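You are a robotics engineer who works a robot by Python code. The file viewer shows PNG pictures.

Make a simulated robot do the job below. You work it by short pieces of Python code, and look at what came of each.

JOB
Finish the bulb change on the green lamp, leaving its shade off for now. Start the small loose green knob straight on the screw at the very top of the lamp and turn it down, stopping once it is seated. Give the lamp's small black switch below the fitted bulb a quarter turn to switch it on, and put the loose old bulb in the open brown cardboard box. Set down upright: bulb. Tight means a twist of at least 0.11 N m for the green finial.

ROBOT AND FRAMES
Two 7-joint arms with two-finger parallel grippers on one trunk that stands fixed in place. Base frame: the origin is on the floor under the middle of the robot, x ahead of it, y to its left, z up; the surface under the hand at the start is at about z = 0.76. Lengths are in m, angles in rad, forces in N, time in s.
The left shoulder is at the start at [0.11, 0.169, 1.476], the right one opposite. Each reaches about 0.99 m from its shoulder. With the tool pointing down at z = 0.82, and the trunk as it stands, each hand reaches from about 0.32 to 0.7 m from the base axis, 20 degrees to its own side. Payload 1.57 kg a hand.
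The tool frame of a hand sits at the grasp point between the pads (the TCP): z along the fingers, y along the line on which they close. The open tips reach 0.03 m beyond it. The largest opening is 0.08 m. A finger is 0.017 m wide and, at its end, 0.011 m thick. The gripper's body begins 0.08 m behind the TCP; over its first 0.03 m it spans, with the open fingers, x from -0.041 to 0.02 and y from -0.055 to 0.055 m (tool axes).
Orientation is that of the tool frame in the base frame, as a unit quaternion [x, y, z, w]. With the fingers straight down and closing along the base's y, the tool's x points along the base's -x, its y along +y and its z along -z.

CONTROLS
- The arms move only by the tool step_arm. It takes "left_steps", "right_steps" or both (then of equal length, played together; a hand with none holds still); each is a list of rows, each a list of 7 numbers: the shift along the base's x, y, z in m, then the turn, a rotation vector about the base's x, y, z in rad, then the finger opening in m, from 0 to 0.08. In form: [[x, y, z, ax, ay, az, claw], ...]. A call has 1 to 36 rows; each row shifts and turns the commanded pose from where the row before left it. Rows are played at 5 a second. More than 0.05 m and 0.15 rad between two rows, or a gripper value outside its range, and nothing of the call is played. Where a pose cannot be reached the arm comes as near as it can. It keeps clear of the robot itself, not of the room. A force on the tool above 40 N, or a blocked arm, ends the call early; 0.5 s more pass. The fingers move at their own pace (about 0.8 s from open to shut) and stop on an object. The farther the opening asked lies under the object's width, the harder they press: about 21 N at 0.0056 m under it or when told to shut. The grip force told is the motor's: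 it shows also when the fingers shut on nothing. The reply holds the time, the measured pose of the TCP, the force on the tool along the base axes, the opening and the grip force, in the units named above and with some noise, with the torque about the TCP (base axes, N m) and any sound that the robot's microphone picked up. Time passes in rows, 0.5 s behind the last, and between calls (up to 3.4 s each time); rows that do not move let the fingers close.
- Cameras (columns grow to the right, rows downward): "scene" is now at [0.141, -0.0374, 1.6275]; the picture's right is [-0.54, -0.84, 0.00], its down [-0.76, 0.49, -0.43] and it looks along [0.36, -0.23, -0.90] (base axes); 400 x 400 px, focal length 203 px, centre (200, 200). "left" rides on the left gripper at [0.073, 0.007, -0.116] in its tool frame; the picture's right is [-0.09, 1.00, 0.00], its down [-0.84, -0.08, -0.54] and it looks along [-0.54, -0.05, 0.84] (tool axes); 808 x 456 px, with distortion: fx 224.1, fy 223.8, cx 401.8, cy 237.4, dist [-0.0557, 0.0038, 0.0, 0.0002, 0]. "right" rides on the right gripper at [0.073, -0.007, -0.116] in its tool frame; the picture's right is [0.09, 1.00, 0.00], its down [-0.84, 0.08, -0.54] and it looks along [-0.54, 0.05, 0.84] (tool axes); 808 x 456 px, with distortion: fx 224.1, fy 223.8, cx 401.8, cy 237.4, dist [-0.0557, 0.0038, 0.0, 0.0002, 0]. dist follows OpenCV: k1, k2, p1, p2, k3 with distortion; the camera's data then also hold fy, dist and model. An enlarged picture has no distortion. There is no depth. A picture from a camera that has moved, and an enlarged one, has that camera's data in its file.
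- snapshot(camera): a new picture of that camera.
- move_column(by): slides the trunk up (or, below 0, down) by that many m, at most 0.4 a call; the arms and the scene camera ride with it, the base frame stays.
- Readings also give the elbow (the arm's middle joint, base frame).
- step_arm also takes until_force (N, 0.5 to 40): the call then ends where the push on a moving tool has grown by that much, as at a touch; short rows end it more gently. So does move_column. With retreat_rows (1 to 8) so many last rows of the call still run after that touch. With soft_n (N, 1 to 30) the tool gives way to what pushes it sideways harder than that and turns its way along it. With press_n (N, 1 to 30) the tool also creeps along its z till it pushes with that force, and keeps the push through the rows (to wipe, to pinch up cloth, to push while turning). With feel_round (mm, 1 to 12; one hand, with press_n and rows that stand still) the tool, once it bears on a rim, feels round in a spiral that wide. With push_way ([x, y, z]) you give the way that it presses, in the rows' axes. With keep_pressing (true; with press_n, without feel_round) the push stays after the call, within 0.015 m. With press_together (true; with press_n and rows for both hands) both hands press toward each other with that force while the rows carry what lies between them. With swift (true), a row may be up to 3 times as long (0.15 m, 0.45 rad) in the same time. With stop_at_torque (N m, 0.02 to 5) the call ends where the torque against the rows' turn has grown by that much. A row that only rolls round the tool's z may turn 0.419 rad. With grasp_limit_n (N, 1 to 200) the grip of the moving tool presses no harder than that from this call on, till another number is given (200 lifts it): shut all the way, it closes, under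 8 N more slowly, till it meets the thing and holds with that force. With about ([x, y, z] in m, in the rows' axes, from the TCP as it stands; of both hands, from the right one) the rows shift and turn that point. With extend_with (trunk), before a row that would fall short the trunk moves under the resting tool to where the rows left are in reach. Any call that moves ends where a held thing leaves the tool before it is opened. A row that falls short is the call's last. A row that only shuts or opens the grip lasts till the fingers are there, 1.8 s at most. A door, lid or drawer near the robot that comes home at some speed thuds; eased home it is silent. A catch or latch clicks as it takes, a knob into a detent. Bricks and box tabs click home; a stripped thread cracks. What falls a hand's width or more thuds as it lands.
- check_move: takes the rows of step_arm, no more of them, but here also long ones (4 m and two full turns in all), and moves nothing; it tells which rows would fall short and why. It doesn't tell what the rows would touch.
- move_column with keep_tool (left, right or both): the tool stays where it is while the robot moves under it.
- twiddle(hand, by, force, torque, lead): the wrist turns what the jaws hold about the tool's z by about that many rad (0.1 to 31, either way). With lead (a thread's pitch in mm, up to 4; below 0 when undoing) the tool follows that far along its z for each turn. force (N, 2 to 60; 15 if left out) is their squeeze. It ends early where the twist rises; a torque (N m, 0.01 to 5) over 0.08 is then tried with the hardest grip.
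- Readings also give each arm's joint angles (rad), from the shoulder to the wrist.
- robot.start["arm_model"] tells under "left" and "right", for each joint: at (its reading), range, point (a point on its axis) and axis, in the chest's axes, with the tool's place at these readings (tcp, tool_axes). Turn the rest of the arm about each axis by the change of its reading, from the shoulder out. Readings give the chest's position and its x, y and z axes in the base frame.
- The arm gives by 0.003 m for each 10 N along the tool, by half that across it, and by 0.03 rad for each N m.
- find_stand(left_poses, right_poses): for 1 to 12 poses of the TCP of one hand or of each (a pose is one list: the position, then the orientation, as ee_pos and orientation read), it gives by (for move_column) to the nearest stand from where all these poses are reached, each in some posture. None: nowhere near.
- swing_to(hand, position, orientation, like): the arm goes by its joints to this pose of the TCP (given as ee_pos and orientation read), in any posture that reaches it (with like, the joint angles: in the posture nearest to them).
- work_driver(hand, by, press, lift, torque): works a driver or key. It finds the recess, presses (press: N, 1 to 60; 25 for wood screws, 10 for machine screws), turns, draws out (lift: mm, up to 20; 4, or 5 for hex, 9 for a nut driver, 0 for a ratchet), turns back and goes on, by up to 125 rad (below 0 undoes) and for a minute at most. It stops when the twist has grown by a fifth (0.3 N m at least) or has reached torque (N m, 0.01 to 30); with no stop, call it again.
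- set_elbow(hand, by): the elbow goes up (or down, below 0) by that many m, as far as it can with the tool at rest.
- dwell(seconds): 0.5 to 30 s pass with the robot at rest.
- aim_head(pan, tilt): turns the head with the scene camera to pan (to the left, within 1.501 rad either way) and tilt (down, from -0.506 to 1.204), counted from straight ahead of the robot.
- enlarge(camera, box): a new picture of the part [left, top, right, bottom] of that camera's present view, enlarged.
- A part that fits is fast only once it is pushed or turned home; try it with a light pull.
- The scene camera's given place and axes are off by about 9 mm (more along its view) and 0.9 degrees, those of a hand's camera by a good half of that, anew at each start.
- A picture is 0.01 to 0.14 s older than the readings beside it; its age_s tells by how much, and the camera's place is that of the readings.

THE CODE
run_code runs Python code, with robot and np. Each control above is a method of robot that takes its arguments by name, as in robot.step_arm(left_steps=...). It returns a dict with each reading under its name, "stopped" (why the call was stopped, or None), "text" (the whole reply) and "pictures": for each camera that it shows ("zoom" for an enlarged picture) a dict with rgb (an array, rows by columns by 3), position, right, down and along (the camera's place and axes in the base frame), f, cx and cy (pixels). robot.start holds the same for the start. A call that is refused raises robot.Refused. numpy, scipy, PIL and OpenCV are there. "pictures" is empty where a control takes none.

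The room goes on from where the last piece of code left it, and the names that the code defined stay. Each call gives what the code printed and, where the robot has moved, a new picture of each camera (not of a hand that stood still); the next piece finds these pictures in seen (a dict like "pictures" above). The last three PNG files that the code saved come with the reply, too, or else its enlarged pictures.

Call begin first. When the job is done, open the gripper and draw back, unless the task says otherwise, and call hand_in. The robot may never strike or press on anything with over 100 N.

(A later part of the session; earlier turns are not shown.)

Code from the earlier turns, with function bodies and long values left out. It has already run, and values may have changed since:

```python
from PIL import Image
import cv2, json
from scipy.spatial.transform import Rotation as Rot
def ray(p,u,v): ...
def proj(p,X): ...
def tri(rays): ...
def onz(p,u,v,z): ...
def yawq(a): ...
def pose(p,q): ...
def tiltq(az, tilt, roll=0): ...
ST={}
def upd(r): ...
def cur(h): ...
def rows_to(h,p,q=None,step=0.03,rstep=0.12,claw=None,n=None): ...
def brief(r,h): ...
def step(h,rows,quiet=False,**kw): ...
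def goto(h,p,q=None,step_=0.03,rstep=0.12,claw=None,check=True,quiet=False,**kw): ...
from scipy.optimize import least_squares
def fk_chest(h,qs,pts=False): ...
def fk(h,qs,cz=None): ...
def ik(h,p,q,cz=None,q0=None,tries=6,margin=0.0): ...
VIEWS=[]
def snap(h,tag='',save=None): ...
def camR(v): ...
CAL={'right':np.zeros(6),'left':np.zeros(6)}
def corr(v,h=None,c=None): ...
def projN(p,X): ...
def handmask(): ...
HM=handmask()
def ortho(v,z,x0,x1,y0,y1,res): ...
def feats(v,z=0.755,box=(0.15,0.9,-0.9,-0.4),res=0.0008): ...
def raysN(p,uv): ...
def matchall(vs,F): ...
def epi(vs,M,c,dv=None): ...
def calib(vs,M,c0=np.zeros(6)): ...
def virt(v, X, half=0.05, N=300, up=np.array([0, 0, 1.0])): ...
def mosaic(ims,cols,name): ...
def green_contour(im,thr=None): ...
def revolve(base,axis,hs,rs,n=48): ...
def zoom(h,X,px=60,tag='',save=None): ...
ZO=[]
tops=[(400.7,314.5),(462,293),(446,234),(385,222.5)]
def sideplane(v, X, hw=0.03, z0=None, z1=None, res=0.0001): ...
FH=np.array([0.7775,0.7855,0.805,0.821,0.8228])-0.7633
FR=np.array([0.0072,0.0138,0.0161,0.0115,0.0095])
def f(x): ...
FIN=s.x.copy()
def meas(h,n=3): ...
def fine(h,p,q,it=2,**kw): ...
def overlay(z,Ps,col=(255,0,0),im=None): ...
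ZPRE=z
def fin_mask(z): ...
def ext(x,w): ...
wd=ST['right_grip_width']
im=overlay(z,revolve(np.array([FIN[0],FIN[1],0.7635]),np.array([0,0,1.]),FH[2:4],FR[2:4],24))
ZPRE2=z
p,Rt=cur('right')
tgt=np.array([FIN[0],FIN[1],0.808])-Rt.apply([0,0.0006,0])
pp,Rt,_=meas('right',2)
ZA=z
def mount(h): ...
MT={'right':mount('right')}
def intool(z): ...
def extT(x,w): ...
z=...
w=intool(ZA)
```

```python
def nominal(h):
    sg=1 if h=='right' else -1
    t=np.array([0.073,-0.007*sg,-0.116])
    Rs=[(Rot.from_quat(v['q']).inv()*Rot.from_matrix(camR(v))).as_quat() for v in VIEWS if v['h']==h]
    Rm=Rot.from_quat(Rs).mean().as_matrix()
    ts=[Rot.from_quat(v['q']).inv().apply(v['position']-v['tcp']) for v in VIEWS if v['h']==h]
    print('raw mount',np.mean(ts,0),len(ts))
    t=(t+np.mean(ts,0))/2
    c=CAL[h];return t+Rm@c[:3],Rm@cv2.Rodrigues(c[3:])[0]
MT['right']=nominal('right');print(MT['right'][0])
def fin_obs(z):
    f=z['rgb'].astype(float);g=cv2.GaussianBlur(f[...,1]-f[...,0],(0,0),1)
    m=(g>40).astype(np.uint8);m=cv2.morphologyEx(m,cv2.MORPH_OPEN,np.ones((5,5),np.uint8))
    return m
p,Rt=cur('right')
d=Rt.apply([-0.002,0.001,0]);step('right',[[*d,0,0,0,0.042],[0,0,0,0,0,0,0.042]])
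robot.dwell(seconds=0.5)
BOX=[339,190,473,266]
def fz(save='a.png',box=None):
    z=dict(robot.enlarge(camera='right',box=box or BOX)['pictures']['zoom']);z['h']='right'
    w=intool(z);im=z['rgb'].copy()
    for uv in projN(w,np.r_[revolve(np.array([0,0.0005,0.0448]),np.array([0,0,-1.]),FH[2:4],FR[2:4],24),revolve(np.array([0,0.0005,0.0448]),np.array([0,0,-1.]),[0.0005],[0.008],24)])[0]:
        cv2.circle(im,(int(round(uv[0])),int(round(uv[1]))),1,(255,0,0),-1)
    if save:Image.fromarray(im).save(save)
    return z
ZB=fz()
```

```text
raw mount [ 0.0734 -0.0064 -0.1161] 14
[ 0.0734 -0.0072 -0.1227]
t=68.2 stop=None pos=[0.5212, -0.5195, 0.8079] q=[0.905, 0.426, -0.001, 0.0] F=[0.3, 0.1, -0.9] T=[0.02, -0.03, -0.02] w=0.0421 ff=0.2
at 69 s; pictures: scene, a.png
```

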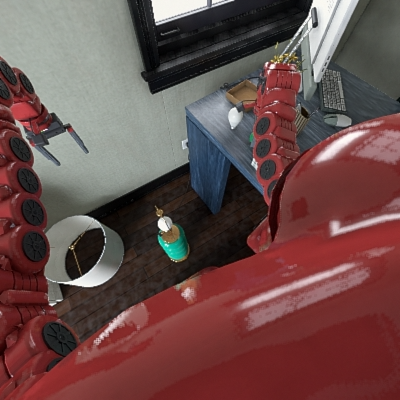

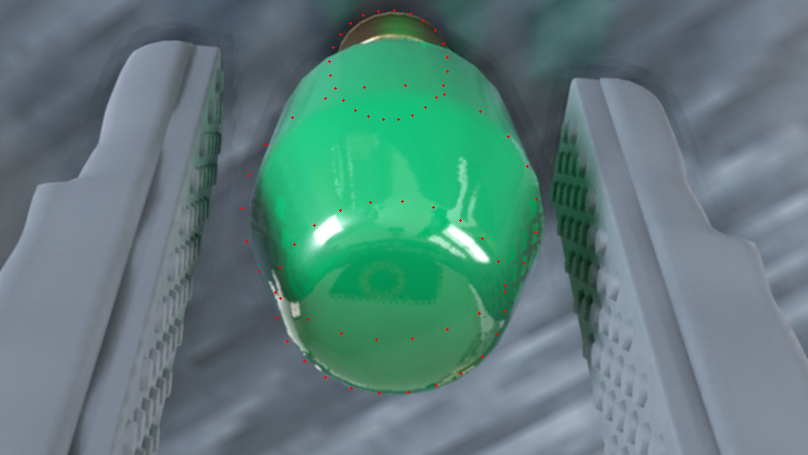

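```python
step('right',[[0,0,0,0,0,0,0.036]]*2,grasp_limit_n=15)
step('right',[[0,0,0,0,0,0,0.0]]*6,grasp_limit_n=15)
print(meas('right',2))
ZC=fz()
```

```text
t=69.5 stop=None pos=[0.5217, -0.5199, 0.8074] q=[0.905, 0.426, -0.001, 0.0] F=[0.2, 0.0, -0.4] T=[-0.03, 0.0, 0.03] w=0.0361 ff=0.1
t=71.3 stop=None pos=[0.5195, -0.519, 0.8075] q=[0.905, 0.426, -0.001, -0.005] F=[-0.1, 0.0, 1.7] T=[0.04, 0.03, 0.0] w=0.0315 ff=12.8
(array([ 0.5195, -0.5191,  0.8075]), Rotation.from_matrix(array([[ 0.6372,  0.7706, -0.0061],
                            [ 0.7707, -0.6372,  0.0082],
                            [ 0.0024, -0.0099, -0.9999]])), array([-0.65,  0.35,  1.85]))
at 72 s; pictures: scene, right, a.png
```

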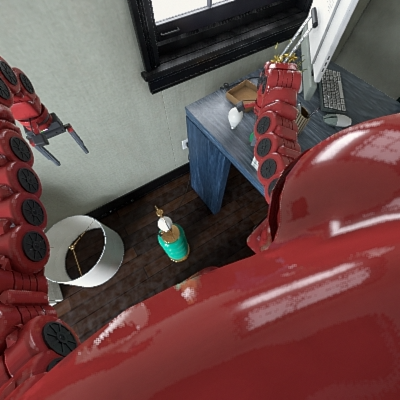

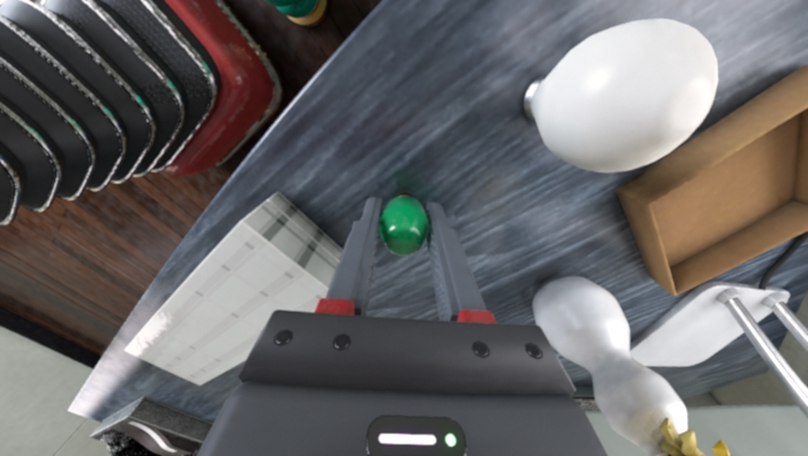

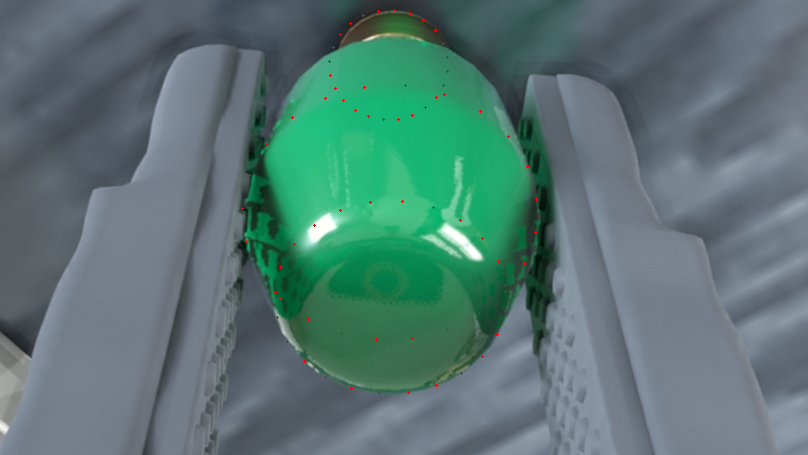

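```python
r=upd(robot.move_column(by=0.08));brief(r,'right');print(ST['chest position'])
ZD=fz('a.png')
goto('right',[0.49,-0.47,0.885],yawq(-1.5))
r=upd(robot.move_column(by=0.05));brief(r,'right');print(ST['chest position'],ST['right_joint angles'])
```

```text
t=74.0 stop=None pos=[0.5191, -0.5206, 0.8875] q=[0.904, 0.427, -0.001, -0.005] F=[-0.4, -0.1, -0.8] T=[0.0, 0.0, -0.01] w=0.0315 ff=12.8
[0.0043, -0.0024, 1.2836]
CHECK: right hand would fall short: row 7 (row 7: joint 3, 6 at its end (1 is at the shoulder); short by 0.005 m and 0.052 rad; the last pose is in reach with the trunk moved by 0.05 m; with extend_with the robot looks for a place from which the rows are in reach)
t=75.2 stop=None pos=[0.5221, -0.5204, 0.9369] q=[0.904, 0.427, -0.001, -0.005] F=[-0.1, 0.5, 0.2] T=[-0.02, 0.0, 0.0] w=0.0315 ff=12.5
[0.0049, -0.0006, 1.3301] [1.403, 0.33, -0.525, 0.199, -0.545, -0.665, 1.587]
at 75 s; pictures: scene, right, left, a.png
```

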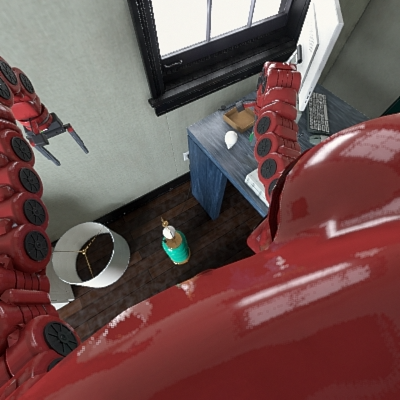

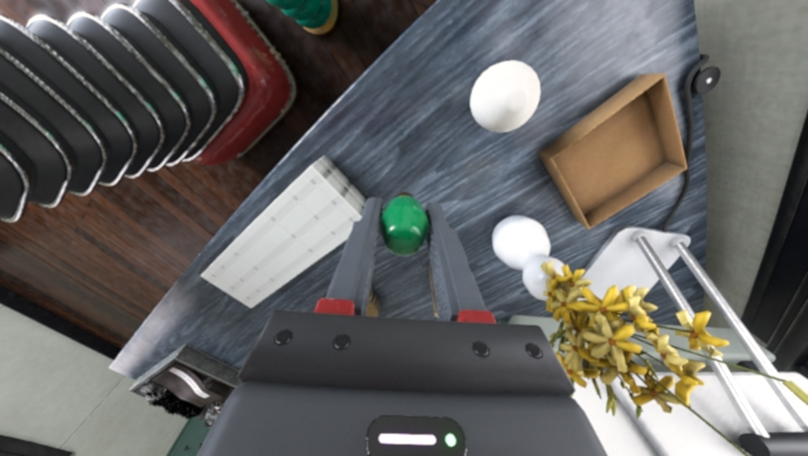

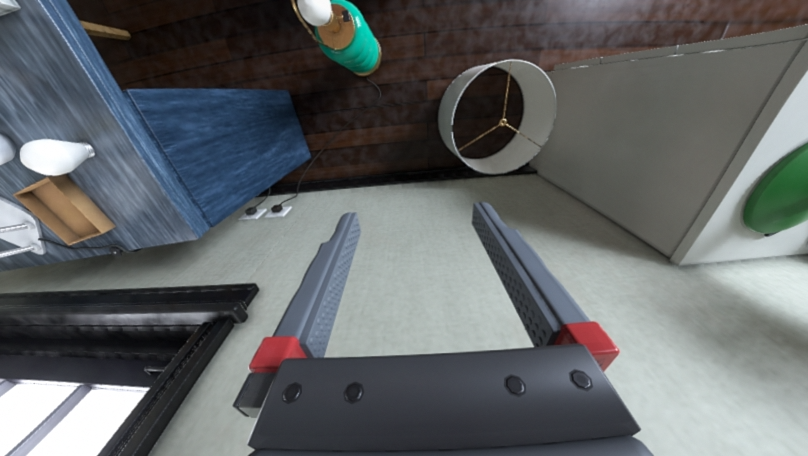

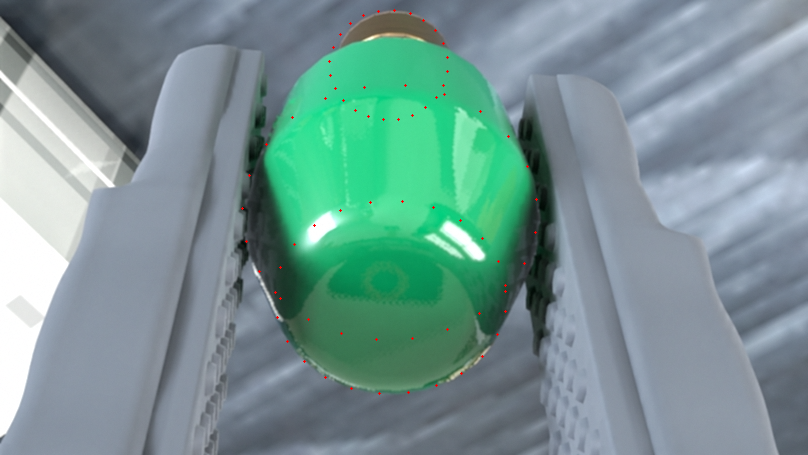

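```python
VB=snap('right','box');ZBOX=zoom('right',[0.74,-0.67,0.78],130,'box','a.png')
r=goto('right',[0.49,-0.46,0.895],yawq(-1.5))
if r is not None:
    r=upd(robot.move_column(by=0.02))
    r=goto('right',[0.47,-0.25,0.87],yawq(-0.6))
    if r is not None: r=goto('right',[0.461,-0.057,0.84],yawq(0.0))
print(ST['chest position'],ST['right_joint angles'])
```

```text
t=77.8 stop=None pos=[0.4888, -0.46, 0.8976] q=[0.684, 0.729, 0.003, 0.002] F=[-0.5, -0.6, 0.0] T=[0.02, -0.03, 0.01] w=0.0315 ff=12.6
t=81.6 stop=None pos=[0.4699, -0.2498, 0.8699] q=[0.295, 0.956, -0.001, 0.0] F=[0.6, 0.2, -0.5] T=[-0.03, -0.02, 0.03] w=0.0315 ff=12.8
t=83.5 stop=None pos=[0.462, -0.0574, 0.8401] q=[-0.002, 1.0, 0.004, 0.0] F=[0.5, -0.2, -0.4] T=[0.0, -0.03, 0.01] w=0.0315 ff=12.9
[0.0046, 0.0011, 1.3504] [-0.038, 0.056, -0.548, 0.483, -1.171, -0.63, -0.302]
at 83 s; pictures: scene, right, left, a.png
```

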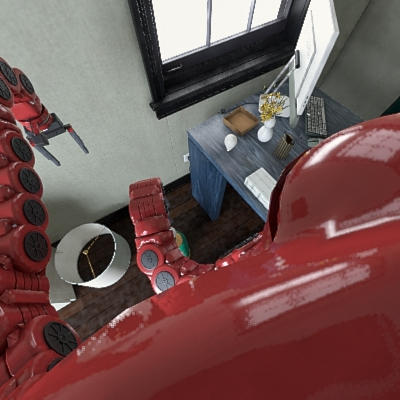

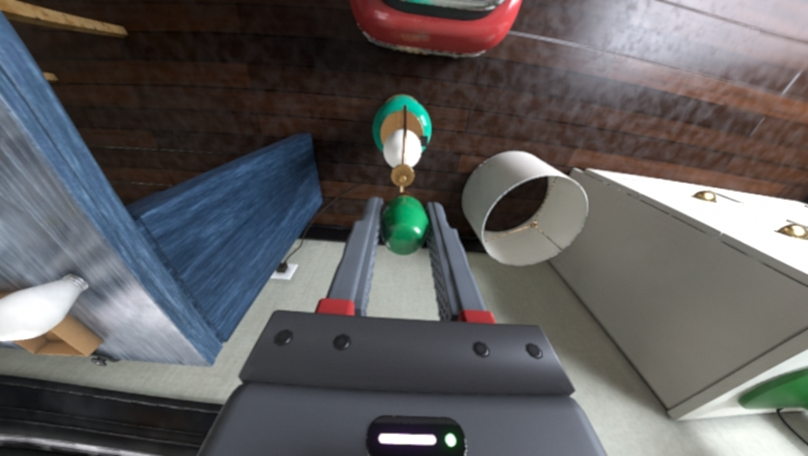

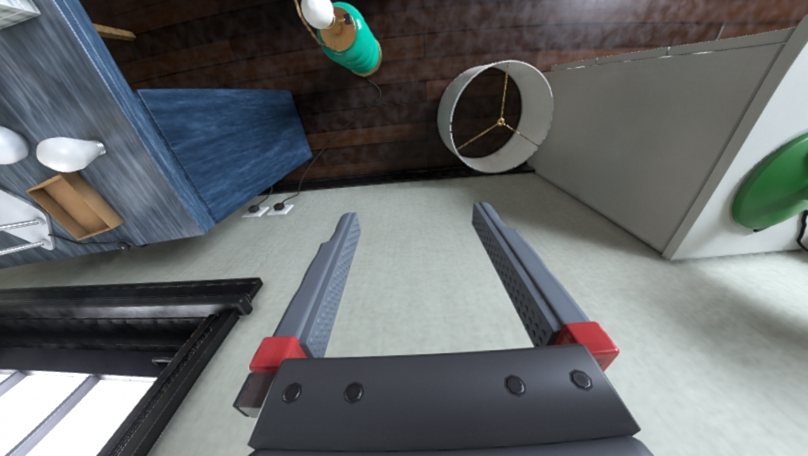

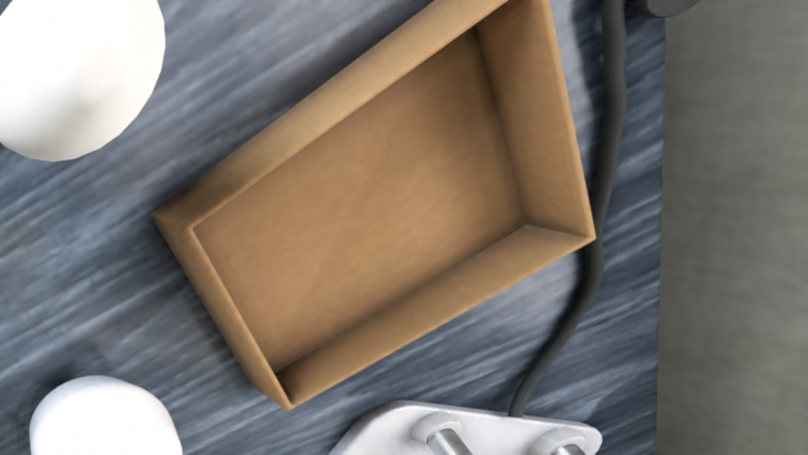

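```python
for p,az,t in [([0.50,0.13,0.80],-1.75,0.9),([0.50,0.13,0.82],-1.75,0.6),([0.46,0.13,0.82],-1.57,0.7),([0.40,0.13,0.80],-1.25,0.9),([0.55,0.12,0.82],-2.0,0.7)]:
    q=tiltq(az,t)
    e,x=ik('left',np.array(p),q,None,ST['left_joint angles'],tries=3)
    print(p,az,t,round(e,4),x, robot.find_stand(left_poses=[pose(p,q)])['text'])
    print('  ',robot.check_move(left_steps=rows_to('left',p,q))['text'])
```

```text
[0.5, 0.13, 0.8] -1.75 0.9 0.0 [ 1.0656  0.1257 -0.4055  0.1908 -0.0525 -0.6432 -2.1927] by: -0.1
   every row is in reach
[0.5, 0.13, 0.82] -1.75 0.6 0.0 [ 1.3303  0.1121 -0.6263  0.048  -0.5877 -0.5032 -1.8893] by: 0.0
   every row is in reach
[0.46, 0.13, 0.82] -1.57 0.7 0.0 [ 1.488   0.1514 -0.6034 -0.0665 -0.4108 -0.3762 -1.7374] by: 0.0
   left hand would fall short: row 4, 5, 6, 10, 11, 12, 13, 14, 15 (row 4: joint 3, 6 at its end (1 is at the shoulder); short by 0.008 m and 0.035 rad; another posture of the arm reaches the last pose; with extend_with the robot looks for a place from which the rows are in reach)
[0.4, 0.13, 0.8] -1.25 0.9 0.0 [ 2.0239  0.0335 -0.528  -0.1503 -0.726  -0.3015 -1.6951] by: 0.0
   left hand would fall short: row 3, 4, 5, 8, 9, 10, 11, 12, 13, 14 (row 3: joint 3, 6 at its end (1 is at the shoulder); short by 0.018 m and 0.07 rad; another posture of the arm reaches the last pose; with extend_with the robot looks for a place from which the rows are in reach)
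[0.55, 0.12, 0.82] -2.0 0.7 0.0 [ 0.6606  0.2523 -0.2785  0.1525  0.174  -0.6236 -2.1532] by: -0.1
   every row is in reach
at 83 s; pictures: scene
```

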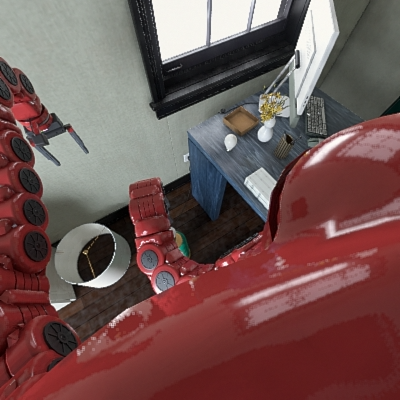

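```python
Rr=dict(seen['right']) if 'right' in seen else None
vr=snap('right','lamp2');vl=snap('left','cal')
print('cab corner top',tri([ray(corr(vr),670,413),ray(vl,665,257)]))
print('cab floor',onz(vl,525,168,0),onz(vl,548,68,0),onz(corr(vr),580,172,0))
print('shade top centre',tri([ray(corr(vr),533,225),ray(vl,501,122)]))
print(fk('left',[1.0656,0.1257,-0.4055,0.1908,-0.0525,-0.6432,-2.1927])[2])
for k,(p,q) in enumerate([([0.62,0.14,0.97],tiltq(-0.7,0.25)),([0.55,0.16,0.88],tiltq(-1.4,0.45)),([0.50,0.13,0.80],tiltq(-1.75,0.9))]):
    r=goto('left',p,q)
    if r is None: break
    snap('left','cal');print(ST['left_joint angles'],ST['left_elbow'],ST['chest position'],ST['right_ee_pos'])
zl=zoom('left',[0.461,-0.057,0.77],80,'side','a.png')
```

```text
cab corner top (array([1.0156, 0.7408, 0.7741]), [0.0015, 0.0015])
cab floor [ 1.0099  0.7343 -0.    ] [0.5638 0.7597 0.    ] [0.5898 0.7562 0.    ]
shade top centre (array([0.7482, 0.4726, 0.2464]), [0.0058, 0.0058])
[[0.1104 0.1717 1.4357]
 [0.147  0.2376 1.2684]
 [0.1796 0.2673 1.163 ]
 [0.3693 0.2766 1.0376]
 [0.4188 0.3036 1.0256]
 [0.5301 0.2958 0.9336]
 [0.5218 0.2495 0.8963]]
t=87.9 stop=None pos=[0.6195, 0.1405, 0.9707] q=[0.342, 0.931, -0.045, 0.117] F=[0.0, 0.2, 0.0] T=[0.04, 0.01, -0.03] w=0.0799 ff=0.1
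[0.501, 0.192, -0.6, 0.393, -0.935, -0.681, -1.072] [0.3943, 0.1036, 1.1637] [0.0041, 0.0011, 1.35] [0.4622, -0.0576, 0.8405]
t=90.3 stop=None pos=[0.5483, 0.1596, 0.8788] q=[0.627, 0.746, -0.142, 0.175] F=[-0.8, 0.1, -1.2] T=[0.01, -0.02, -0.01] w=0.0799 ff=0.1
[0.756, 0.096, -0.593, 0.396, -0.757, -0.695, -1.995] [0.3687, 0.1521, 1.1111] [0.0029, 0.0007, 1.3508] [0.4622, -0.0575, 0.8405]
t=92.3 stop=None pos=[0.5002, 0.1303, 0.8008] q=[0.693, 0.575, -0.333, 0.278] F=[-0.7, -0.2, -0.2] T=[-0.02, 0.0, -0.02] w=0.0799 ff=0.0
[1.278, 0.202, -0.457, 0.072, -0.002, -0.581, -2.159] [0.3653, 0.2973, 1.052] [0.004, 0.0017, 1.3519] [0.4625, -0.0561, 0.8421]
at 93 s; pictures: scene, left, a.png
```

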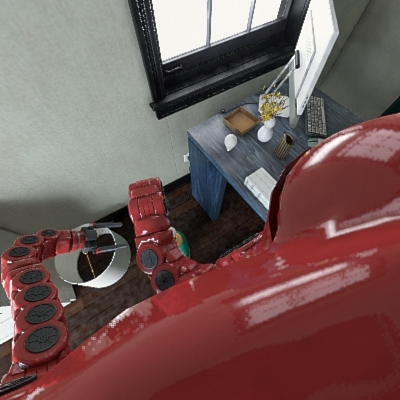

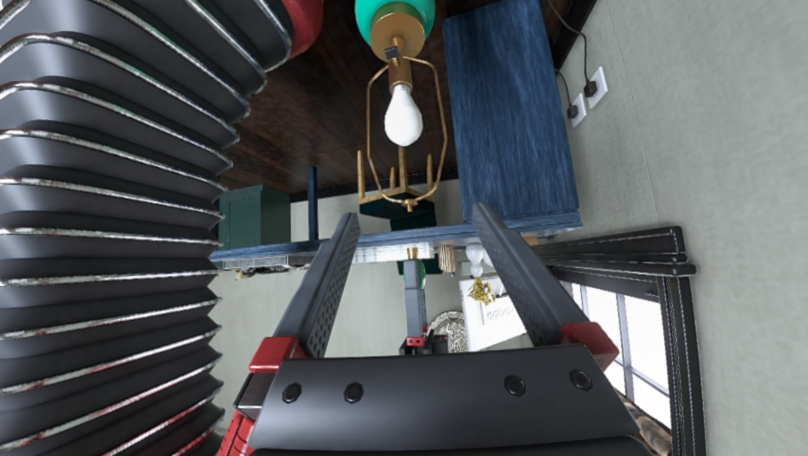

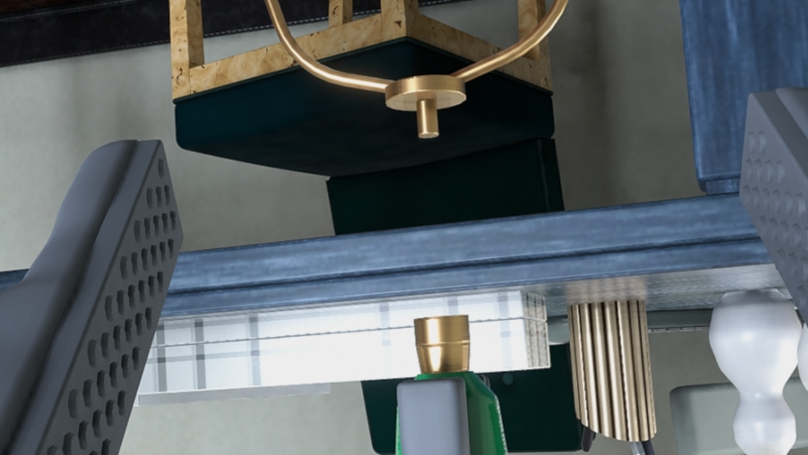

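```python
vsl=[v for v in VIEWS if v['h']=='left']
HMR=HM.copy();HML=np.full((456,808),255,np.uint8)
cv2.fillPoly(HML,[np.array([(225,456),(225,385),(245,335),(335,200),(368,200),(362,260),(335,345),(515,335),(462,225),(462,192),(495,192),(610,315),(630,350),(655,456)])],0)
HM=HML
Fl=[feats(v,0.0,(0.2,1.1,-0.5,0.7),0.002) for v in vsl];Ml=matchall(vsl,Fl);print([(i,j,len(a)) for i,j,a,b in Ml])
cl,dvl=calib(vsl,Ml);CAL['left']=cl;HM=HMR
SCR=tri([ray(corr(z),*t) for z,t in zip(ZO[1:5],tops)])[0];print('screw',SCR)
goto('right',[SCR[0],SCR[1],0.745+0.045+0.010],yawq(0),step_=0.01,until_force=3)
print(meas('right',2))
zl=zoom('left',[0.461,-0.057,0.76],67,'side')
Image.fromarray(sideplane(corr(zl),SCR,0.03,0.725,0.795)).save('a.png')
zr=fz('b.png',[339,150,473,226])
```

```text
[(0, 1, 312), (0, 2, 228), (0, 3, 94), (1, 2, 310), (1, 3, 78), (2, 3, 174)]
6 962 0.10014823139445722 [-0.0058 -0.002  -0.0004 -0.0054 -0.0031 -0.0008]
2.5 934 0.09558016590903018 [-0.0058 -0.0021 -0.0003 -0.0055 -0.0032 -0.0008]
1.2 909 0.09317894888569053 [-0.0058 -0.0017 -0.0007 -0.0055 -0.003  -0.0006]
sd [0.0013 0.0018 0.0014 0.0016 0.0029 0.0023]
[[-0.     -0.     -0.0001  0.      0.0003 -0.0002]
 [ 0.      0.      0.0002 -0.      0.     -0.0002]
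 [-0.     -0.     -0.0002 -0.0006 -0.0008  0.0004]
 [-0.      0.      0.      0.0005  0.0005 -0.    ]]
screw [ 0.461  -0.0566  0.7438]
t=95.7 stop=None pos=[0.4597, -0.0603, 0.7999] q=[0.002, 1.0, -0.002, 0.002] F=[-0.6, -0.3, -0.9] T=[0.02, 0.02, 0.03] w=0.0315 ff=13.0
(array([ 0.4597, -0.0603,  0.7999]), Rotation.from_matrix(array([[-1.   ,  0.004,  0.004],
                            [ 0.004,  1.   , -0.004],
                            [-0.004, -0.004, -1.   ]])), array([-0.3 , -0.15, -0.5 ]))
at 97 s; pictures: scene, right, a.png, b.png
```

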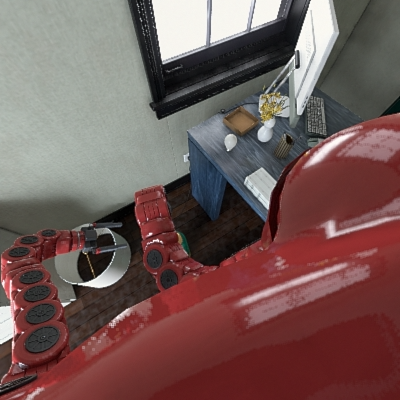

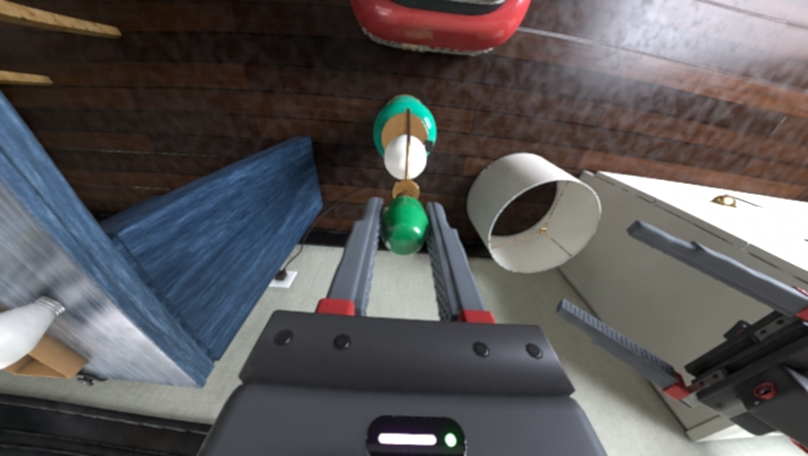

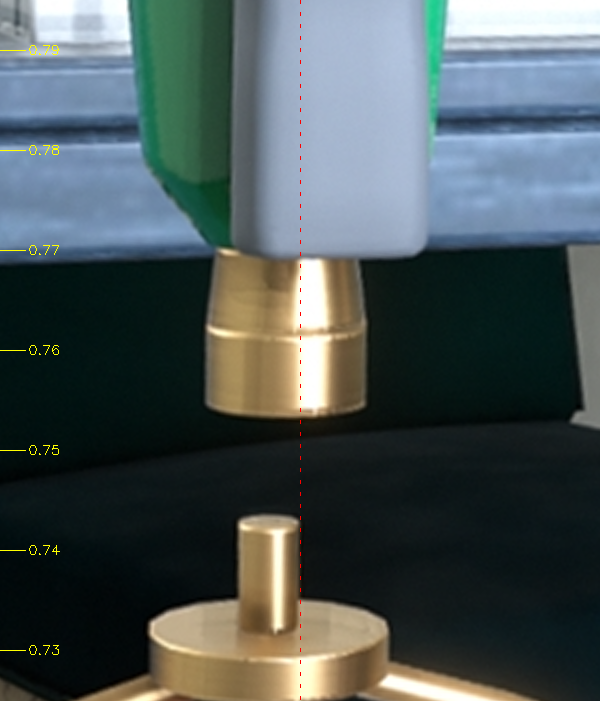

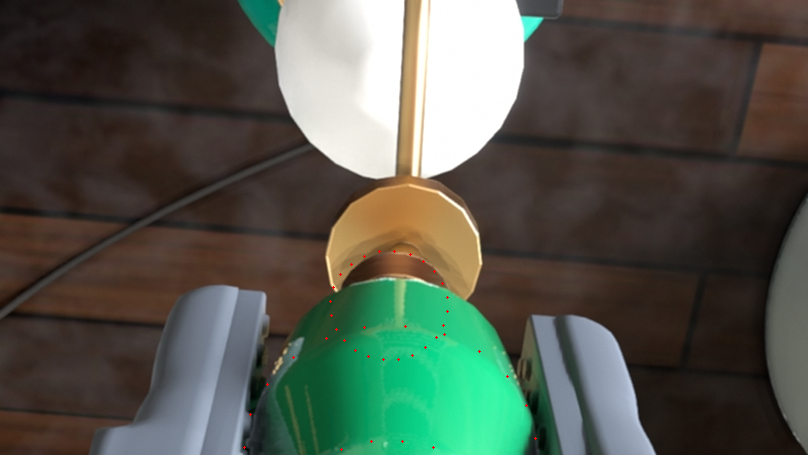

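```python
w=intool(zr)
def sad_ext(x,w):
    uv=projN(w,revolve(np.array(x),np.array([0,0,-1.]),[0,-0.004],[0.012,0.012],96))[0]
    return np.array([uv[:,0].min(),uv[:,0].max(),uv[:,1].min()])
s=least_squares(lambda x:np.r_[sad_ext(x,w)-[326,482.5,177],(x[2]-(0.0448+0.022))*3000],[0,0,0.066],x_scale=0.001);print('saddle in tool',s.x,s.fun)
def col_ext(x,w):
    uv=projN(w,revolve(np.array(x),np.array([0,0,-1.]),[0.0005],[0.008],96))[0];return uv
print(col_ext([0,0.0005,0.0448],w).min(0),col_ext([0,0.0005,0.0448],w).max(0))
Image.fromarray(cv2.resize(zr['rgb'][160:320,300:510],None,fx=4,fy=4,interpolation=cv2.INTER_CUBIC)).save('a.png')
```

```text
saddle in tool [-0.0026  0.0032  0.0669] [-0.7258  0.725   0.0477  0.1943]
[329.9299 250.6726] [447.1423 359.3008]
at 97 s; pictures: a.png
```

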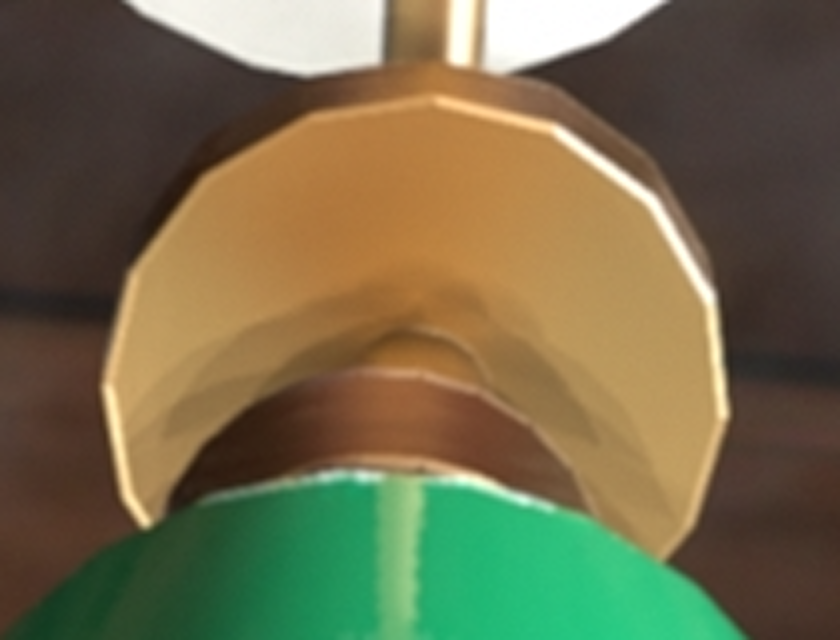

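```python
step('right',[[0.0023,0.0022,-0.004,0,0,0,0],[0,0,-0.004,0,0,0,0],[0,0,0,0,0,0,0]],until_force=3)
print(meas('right',1))
def look():
    global zl,zr
    zl=zoom('left',[0.461,-0.057,0.76],67,'side')
    Image.fromarray(sideplane(corr(zl),SCR,0.03,0.725,0.795)).save('a.png')
    zr=fz('b.png',[339,150,473,226])
look()
```

```text
t=97.7 stop=None pos=[0.4611, -0.0557, 0.7917] q=[0.002, 1.0, -0.002, 0.002] F=[-0.7, -0.6, -1.1] T=[0.01, 0.01, -0.03] w=0.0315 ff=12.3
(array([ 0.4613, -0.0558,  0.7917]), Rotation.from_matrix(array([[-1.   ,  0.004,  0.004],
                            [ 0.004,  1.   , -0.004],
                            [-0.004, -0.004, -1.   ]])), array([-0.2, -0.2, -0.9]))
at 98 s; pictures: scene, right, a.png, b.png
```

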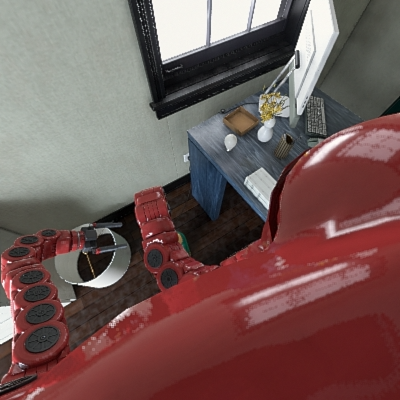

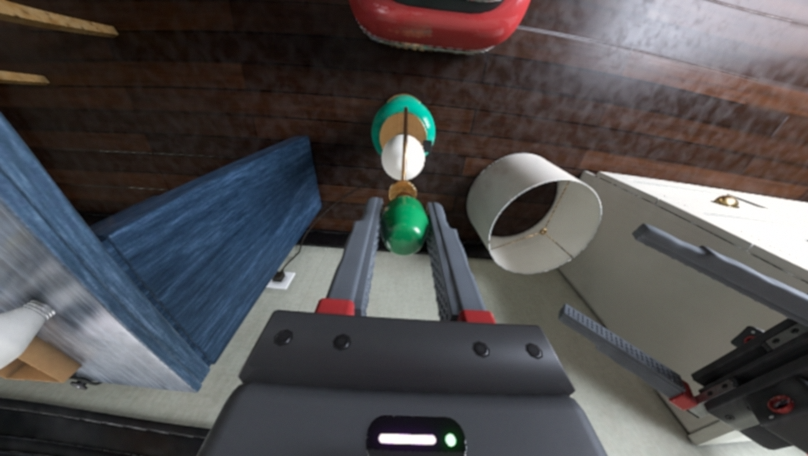

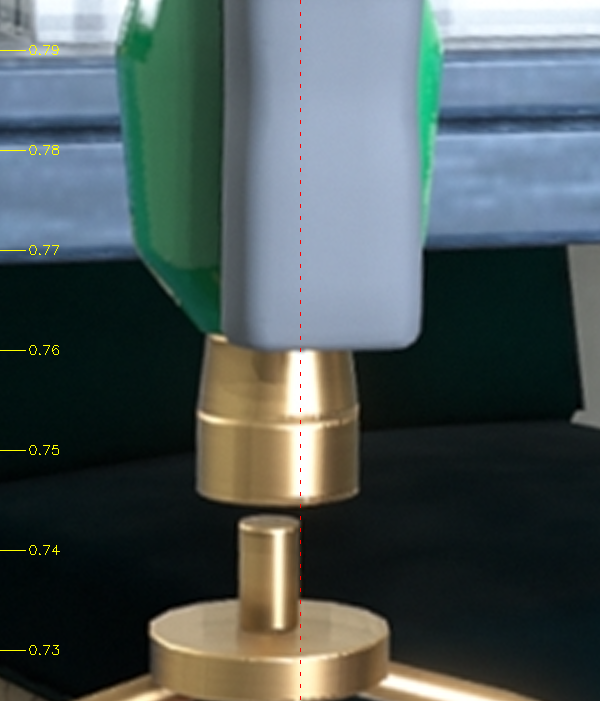

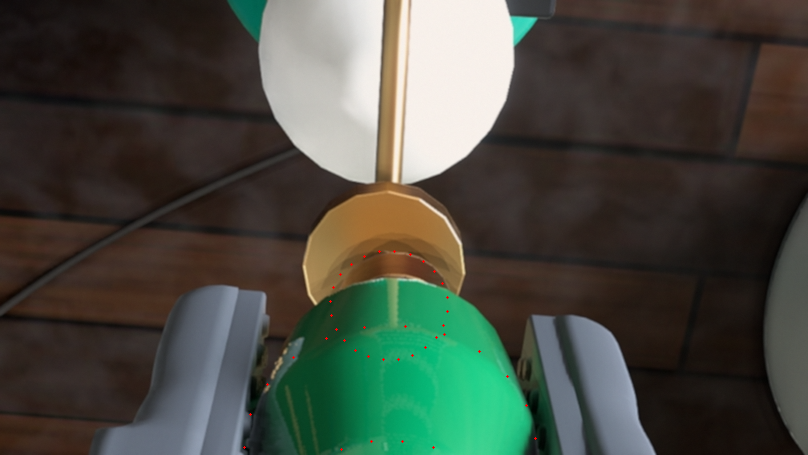

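```python
step('right',[[0.0007,-0.0007,0,0,0,0,0],[0,0,0,0,0,0,0]])
print(meas('right',1))
look()
```

```text
t=98.6 stop=None pos=[0.4631, -0.0568, 0.7912] q=[0.002, 1.0, -0.002, 0.002] F=[-0.1, 0.0, -0.5] T=[0.01, 0.01, 0.02] w=0.0315 ff=13.0
(array([ 0.463 , -0.0567,  0.7912]), Rotation.from_matrix(array([[-1.   ,  0.004,  0.004],
                            [ 0.004,  1.   , -0.004],
                            [-0.004, -0.004, -1.   ]])), array([ 0.5, -1.2, -0.5]))
at 99 s; pictures: scene, a.png, b.png
```

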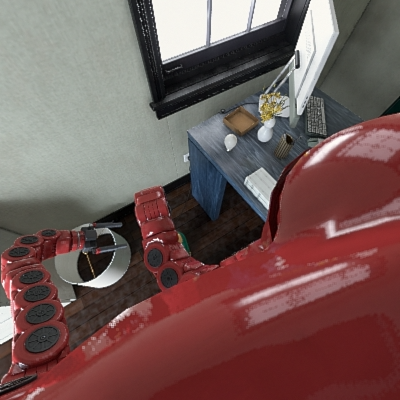

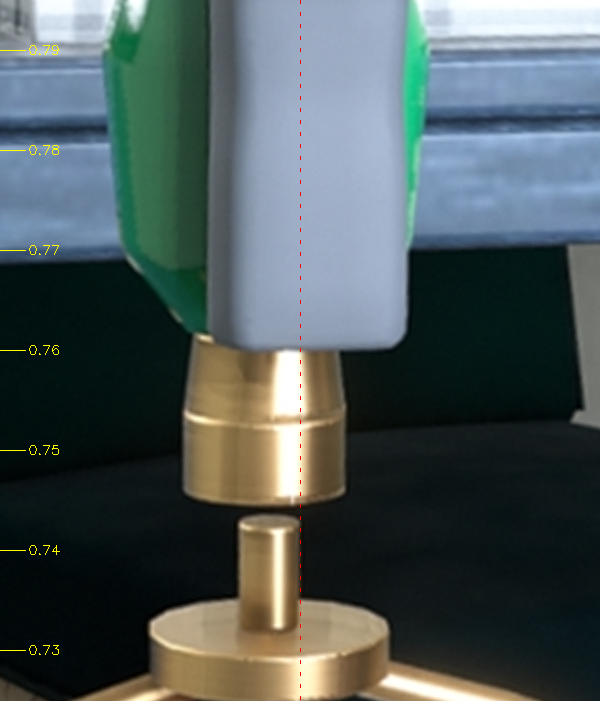

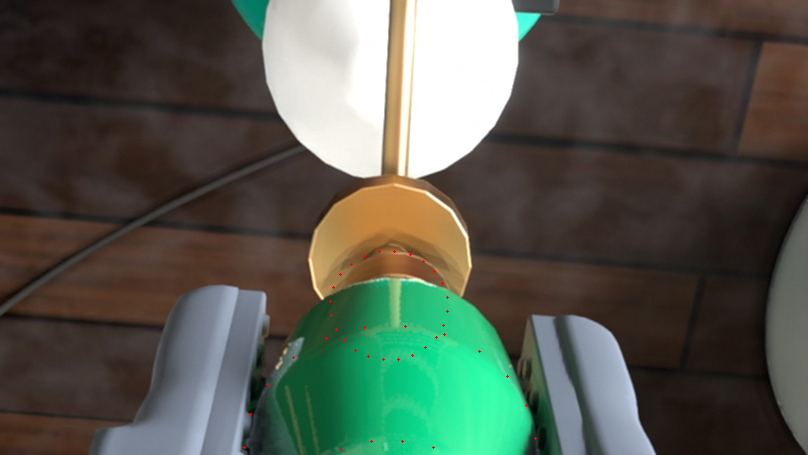

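```python
r=step('right',[[-0.0002,0,-0.001,0,0,0,0]]+[[0,0,-0.001,0,0,0,0]]*7,until_force=2.5)
print(r['text'])
print(meas('right',2))
look()
```

```text
t=100.8 stop=stopped in row 6 (right hand): the force on the tool changed by as much as was asked; the commanded pose now lies on the row's line, as far along as the tool got pos=[0.4618, -0.0562, 0.7874] q=[0.002, 1.0, -0.002, 0.003] F=[0.0, -0.2, 1.1] T=[0.0, -0.01, 0.02] w=0.0315 ff=13.2
clock: 100.8
left_ee_pos: [0.5, 0.1307, 0.8003]
left_orientation: [0.69, 0.578, -0.334, 0.279]
left_ft_force: [0.5, 0.0, 0.0]
left_torque: [0.0, -0.04, 0.01]
left_grip_width: 0.0799
left_finger_force: 0.0
left_joint angles: [1.278, 0.202, -0.457, 0.072, -0.002, -0.581, -2.159]
left_elbow: [0.3621, 0.2998, 1.05]
right_ee_pos: [0.4618, -0.0562, 0.7874]
right_orientation: [0.002, 1.0, -0.002, 0.003]
right_ft_force: [0.0, -0.2, 1.1]
right_torque: [0.0, -0.01, 0.02]
right_grip_width: 0.0315
right_finger_force: 13.2
right_joint angles: [0.105, 0.028, -0.527, 0.428, -1.072, -0.571, -0.223]
right_elbow: [0.269, -0.0141, 1.0593]
right joints allow a turn about the tool's z of: [3.142, -2.967]
trunk travel left (down, up): [-0.75, 0.14]
chest position: [0.0039, 0.0015, 1.3519]
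chest axes: [[1.0, 0.0, -0.0022], [0.0, 1.0, -0.0008], [0.0022, 0.0008, 1.0]]
head pan, tilt: [-0.571, 1.127]
stopped in row 6 (right hand): the force on the tool changed by as much as was asked; the commanded pose now lies on the row's line, as far along as the tool got
(array([ 0.4617, -0.0562,  0.7874]), Rotation.from_matrix(array([[-1.   ,  0.004,  0.006],
                            [ 0.004,  1.   , -0.004],
                            [-0.006, -0.004, -1.   ]])), array([0.3 , 0.15, 1.35]))
at 102 s; pictures: scene, right, a.png, b.png
```

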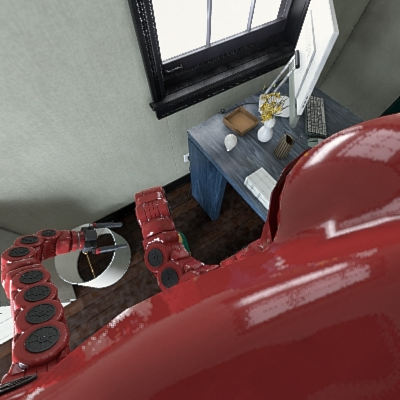

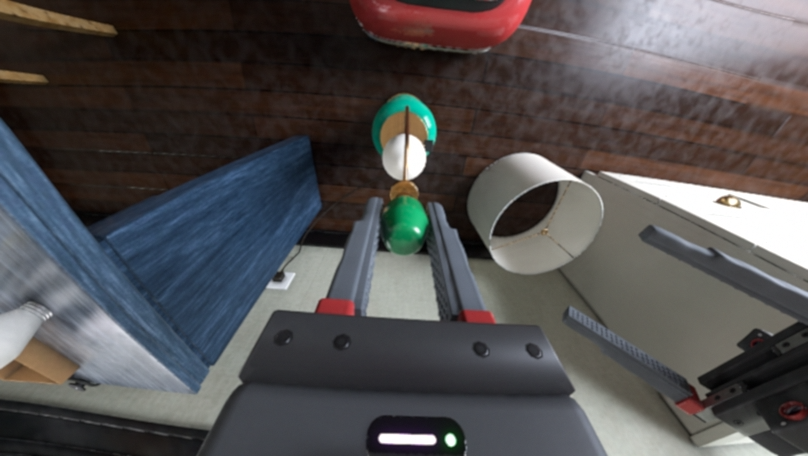

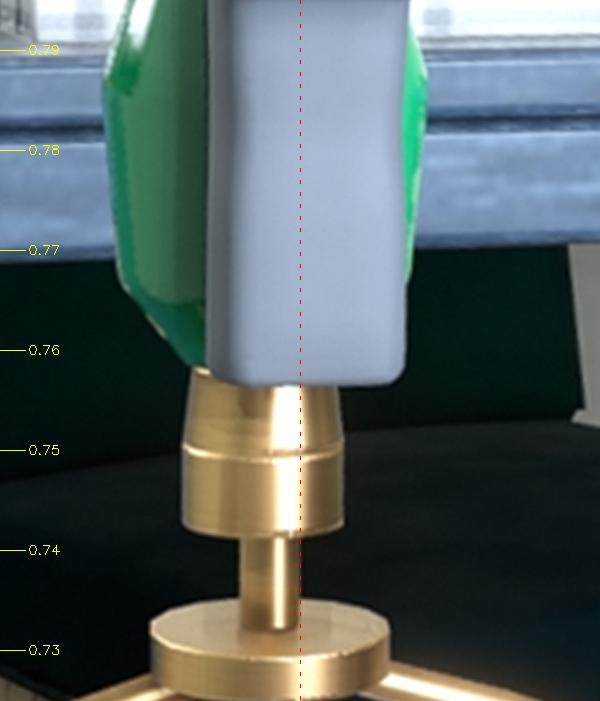

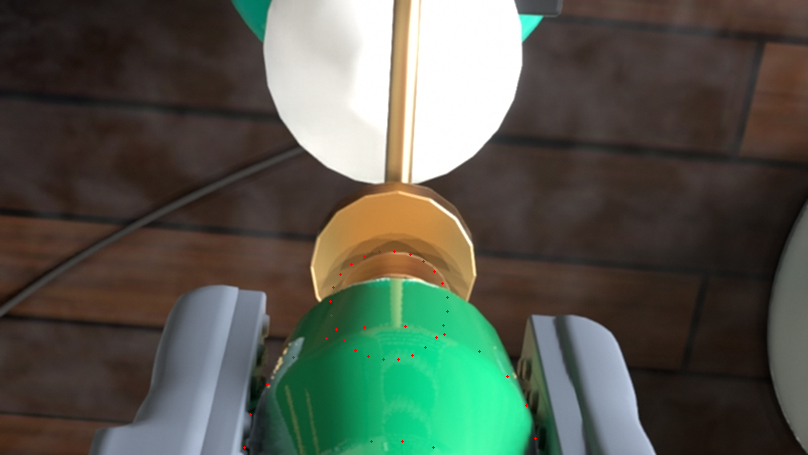

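```python
r=step('right',[[-0.0005,0.0002,0,0,0,0,0],[0,0,0,0,0,0,0]])
r=step('right',[[0,0,0,0,0,0,0]]*5,press_n=3)
print(r['text'].split('head pan')[1])
look();Image.fromarray(sideplane(corr(zl),SCR,0.03,0.725,0.795)).save('c.png')
r=step('right',[[0,0,0,0,0,0.12,0]]*12,press_n=3)
print(r['text'].split('head pan')[1])
print(meas('right',1))
look()
```

```text
t=102.4 stop=None pos=[0.4622, -0.0566, 0.7877] q=[0.002, 1.0, -0.002, 0.002] F=[-0.2, 0.1, -0.7] T=[-0.05, -0.05, 0.0] w=0.0315 ff=12.6
t=103.7 stop=None pos=[0.4613, -0.0565, 0.7827] q=[0.002, 1.0, -0.003, 0.002] F=[-0.8, -0.7, -0.6] T=[-0.04, 0.01, 0.01] w=0.0311 ff=12.9
, tilt: [-0.571, 1.127]
t=106.6 stop=None pos=[0.4617, -0.0571, 0.7815] q=[-0.658, 0.753, 0.002, -0.001] F=[-0.3, -0.2, 2.7] T=[0.01, -0.02, -0.21] w=0.0311 ff=12.6
, tilt: [-0.571, 1.127]
(array([ 0.4617, -0.0571,  0.7815]), Rotation.from_matrix(array([[-0.1341, -0.991 , -0.0041],
                            [-0.991 ,  0.134 ,  0.0017],
                            [-0.0011,  0.0043, -1.    ]])), array([ 0.1, -0.3,  3. ]))
at 107 s; pictures: scene, right, c.png, a.png, b.png
```

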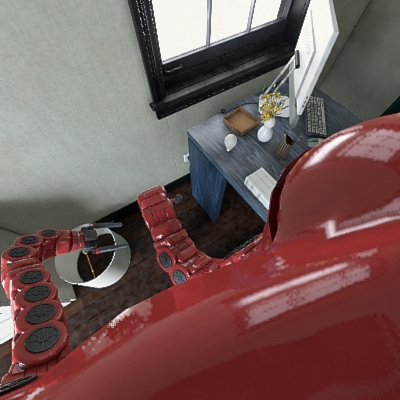

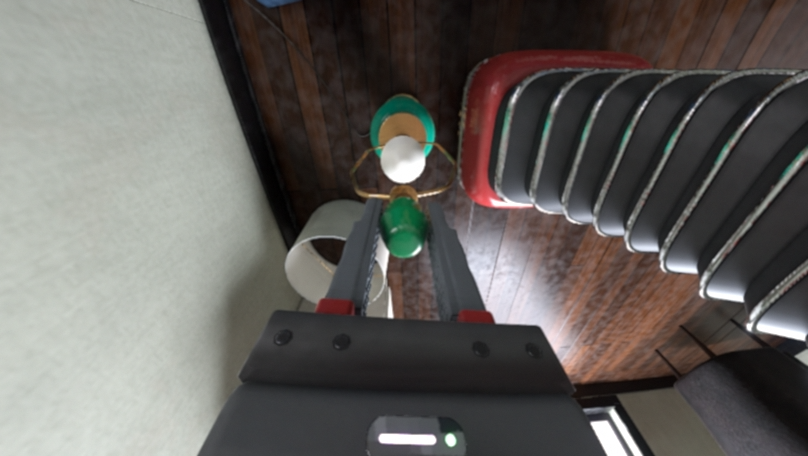

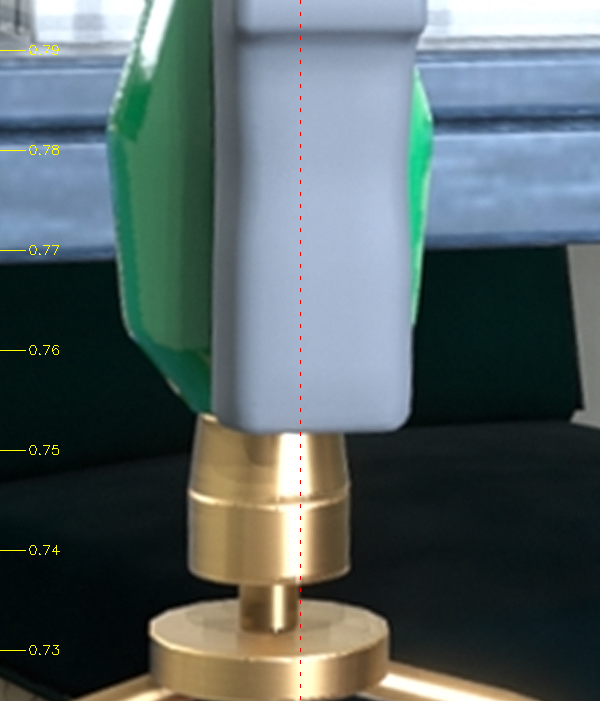

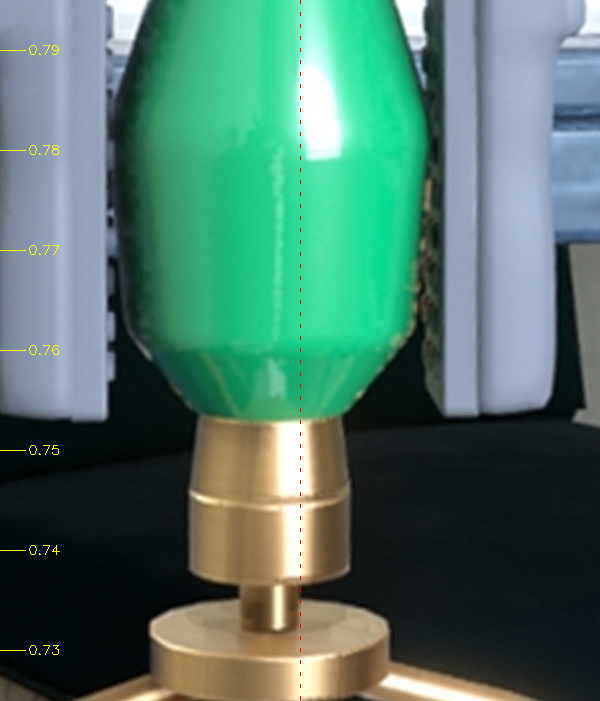

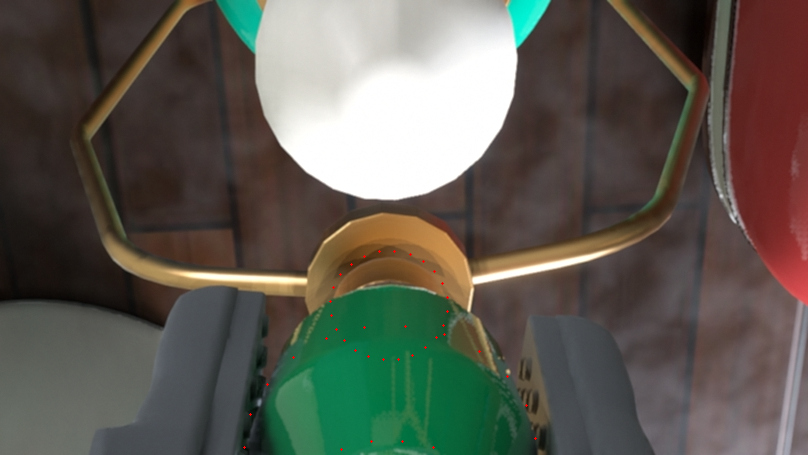

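```python
def tq(h,n=4):
    T=[];Fs=[]
    for i in range(n):
        r=upd(robot.dwell(seconds=0.5));T.append(r[h+'_torque']);Fs.append(r[h+'_ft_force'])
    print('F',np.mean(Fs,0),'T',np.mean(T,0),'pos',r[h+'_ee_pos'],'j7',r[h+'_joint angles'][6]);return np.mean(T,0)
r=step('right',[[0,0,0,0,0,-0.04,0]]*4)
tq('right')
r=step('right',[[0,0,-0.00002,0,0,-0.1,0]]*10,stop_at_torque=0.12)
print(r['text'].split('head pan')[1])
tq('right')
look()
```

```text
t=108.2 stop=None pos=[0.4616, -0.057, 0.7814] q=[-0.599, 0.801, 0.001, 0.001] F=[-0.4, -0.4, -0.8] T=[-0.01, 0.0, 0.01] w=0.0312 ff=12.7
F [-0.7  0.9 -0.2] T [0.0025 0.0025 0.005 ] pos [0.4616, -0.0571, 0.7814] j7 -1.466
t=112.6 stop=None pos=[0.4614, -0.0568, 0.7812] q=[-0.139, 0.99, 0.0, -0.001] F=[-0.4, -0.2, 0.4] T=[0.02, -0.03, 0.01] w=0.0312 ff=12.6
, tilt: [-0.571, 1.127]
F [-1.425  1.2    0.1  ] T [ 0.04   -0.0075 -0.0275] pos [0.4614, -0.0568, 0.7812] j7 -0.504
at 115 s; pictures: scene, right, a.png, b.png
```

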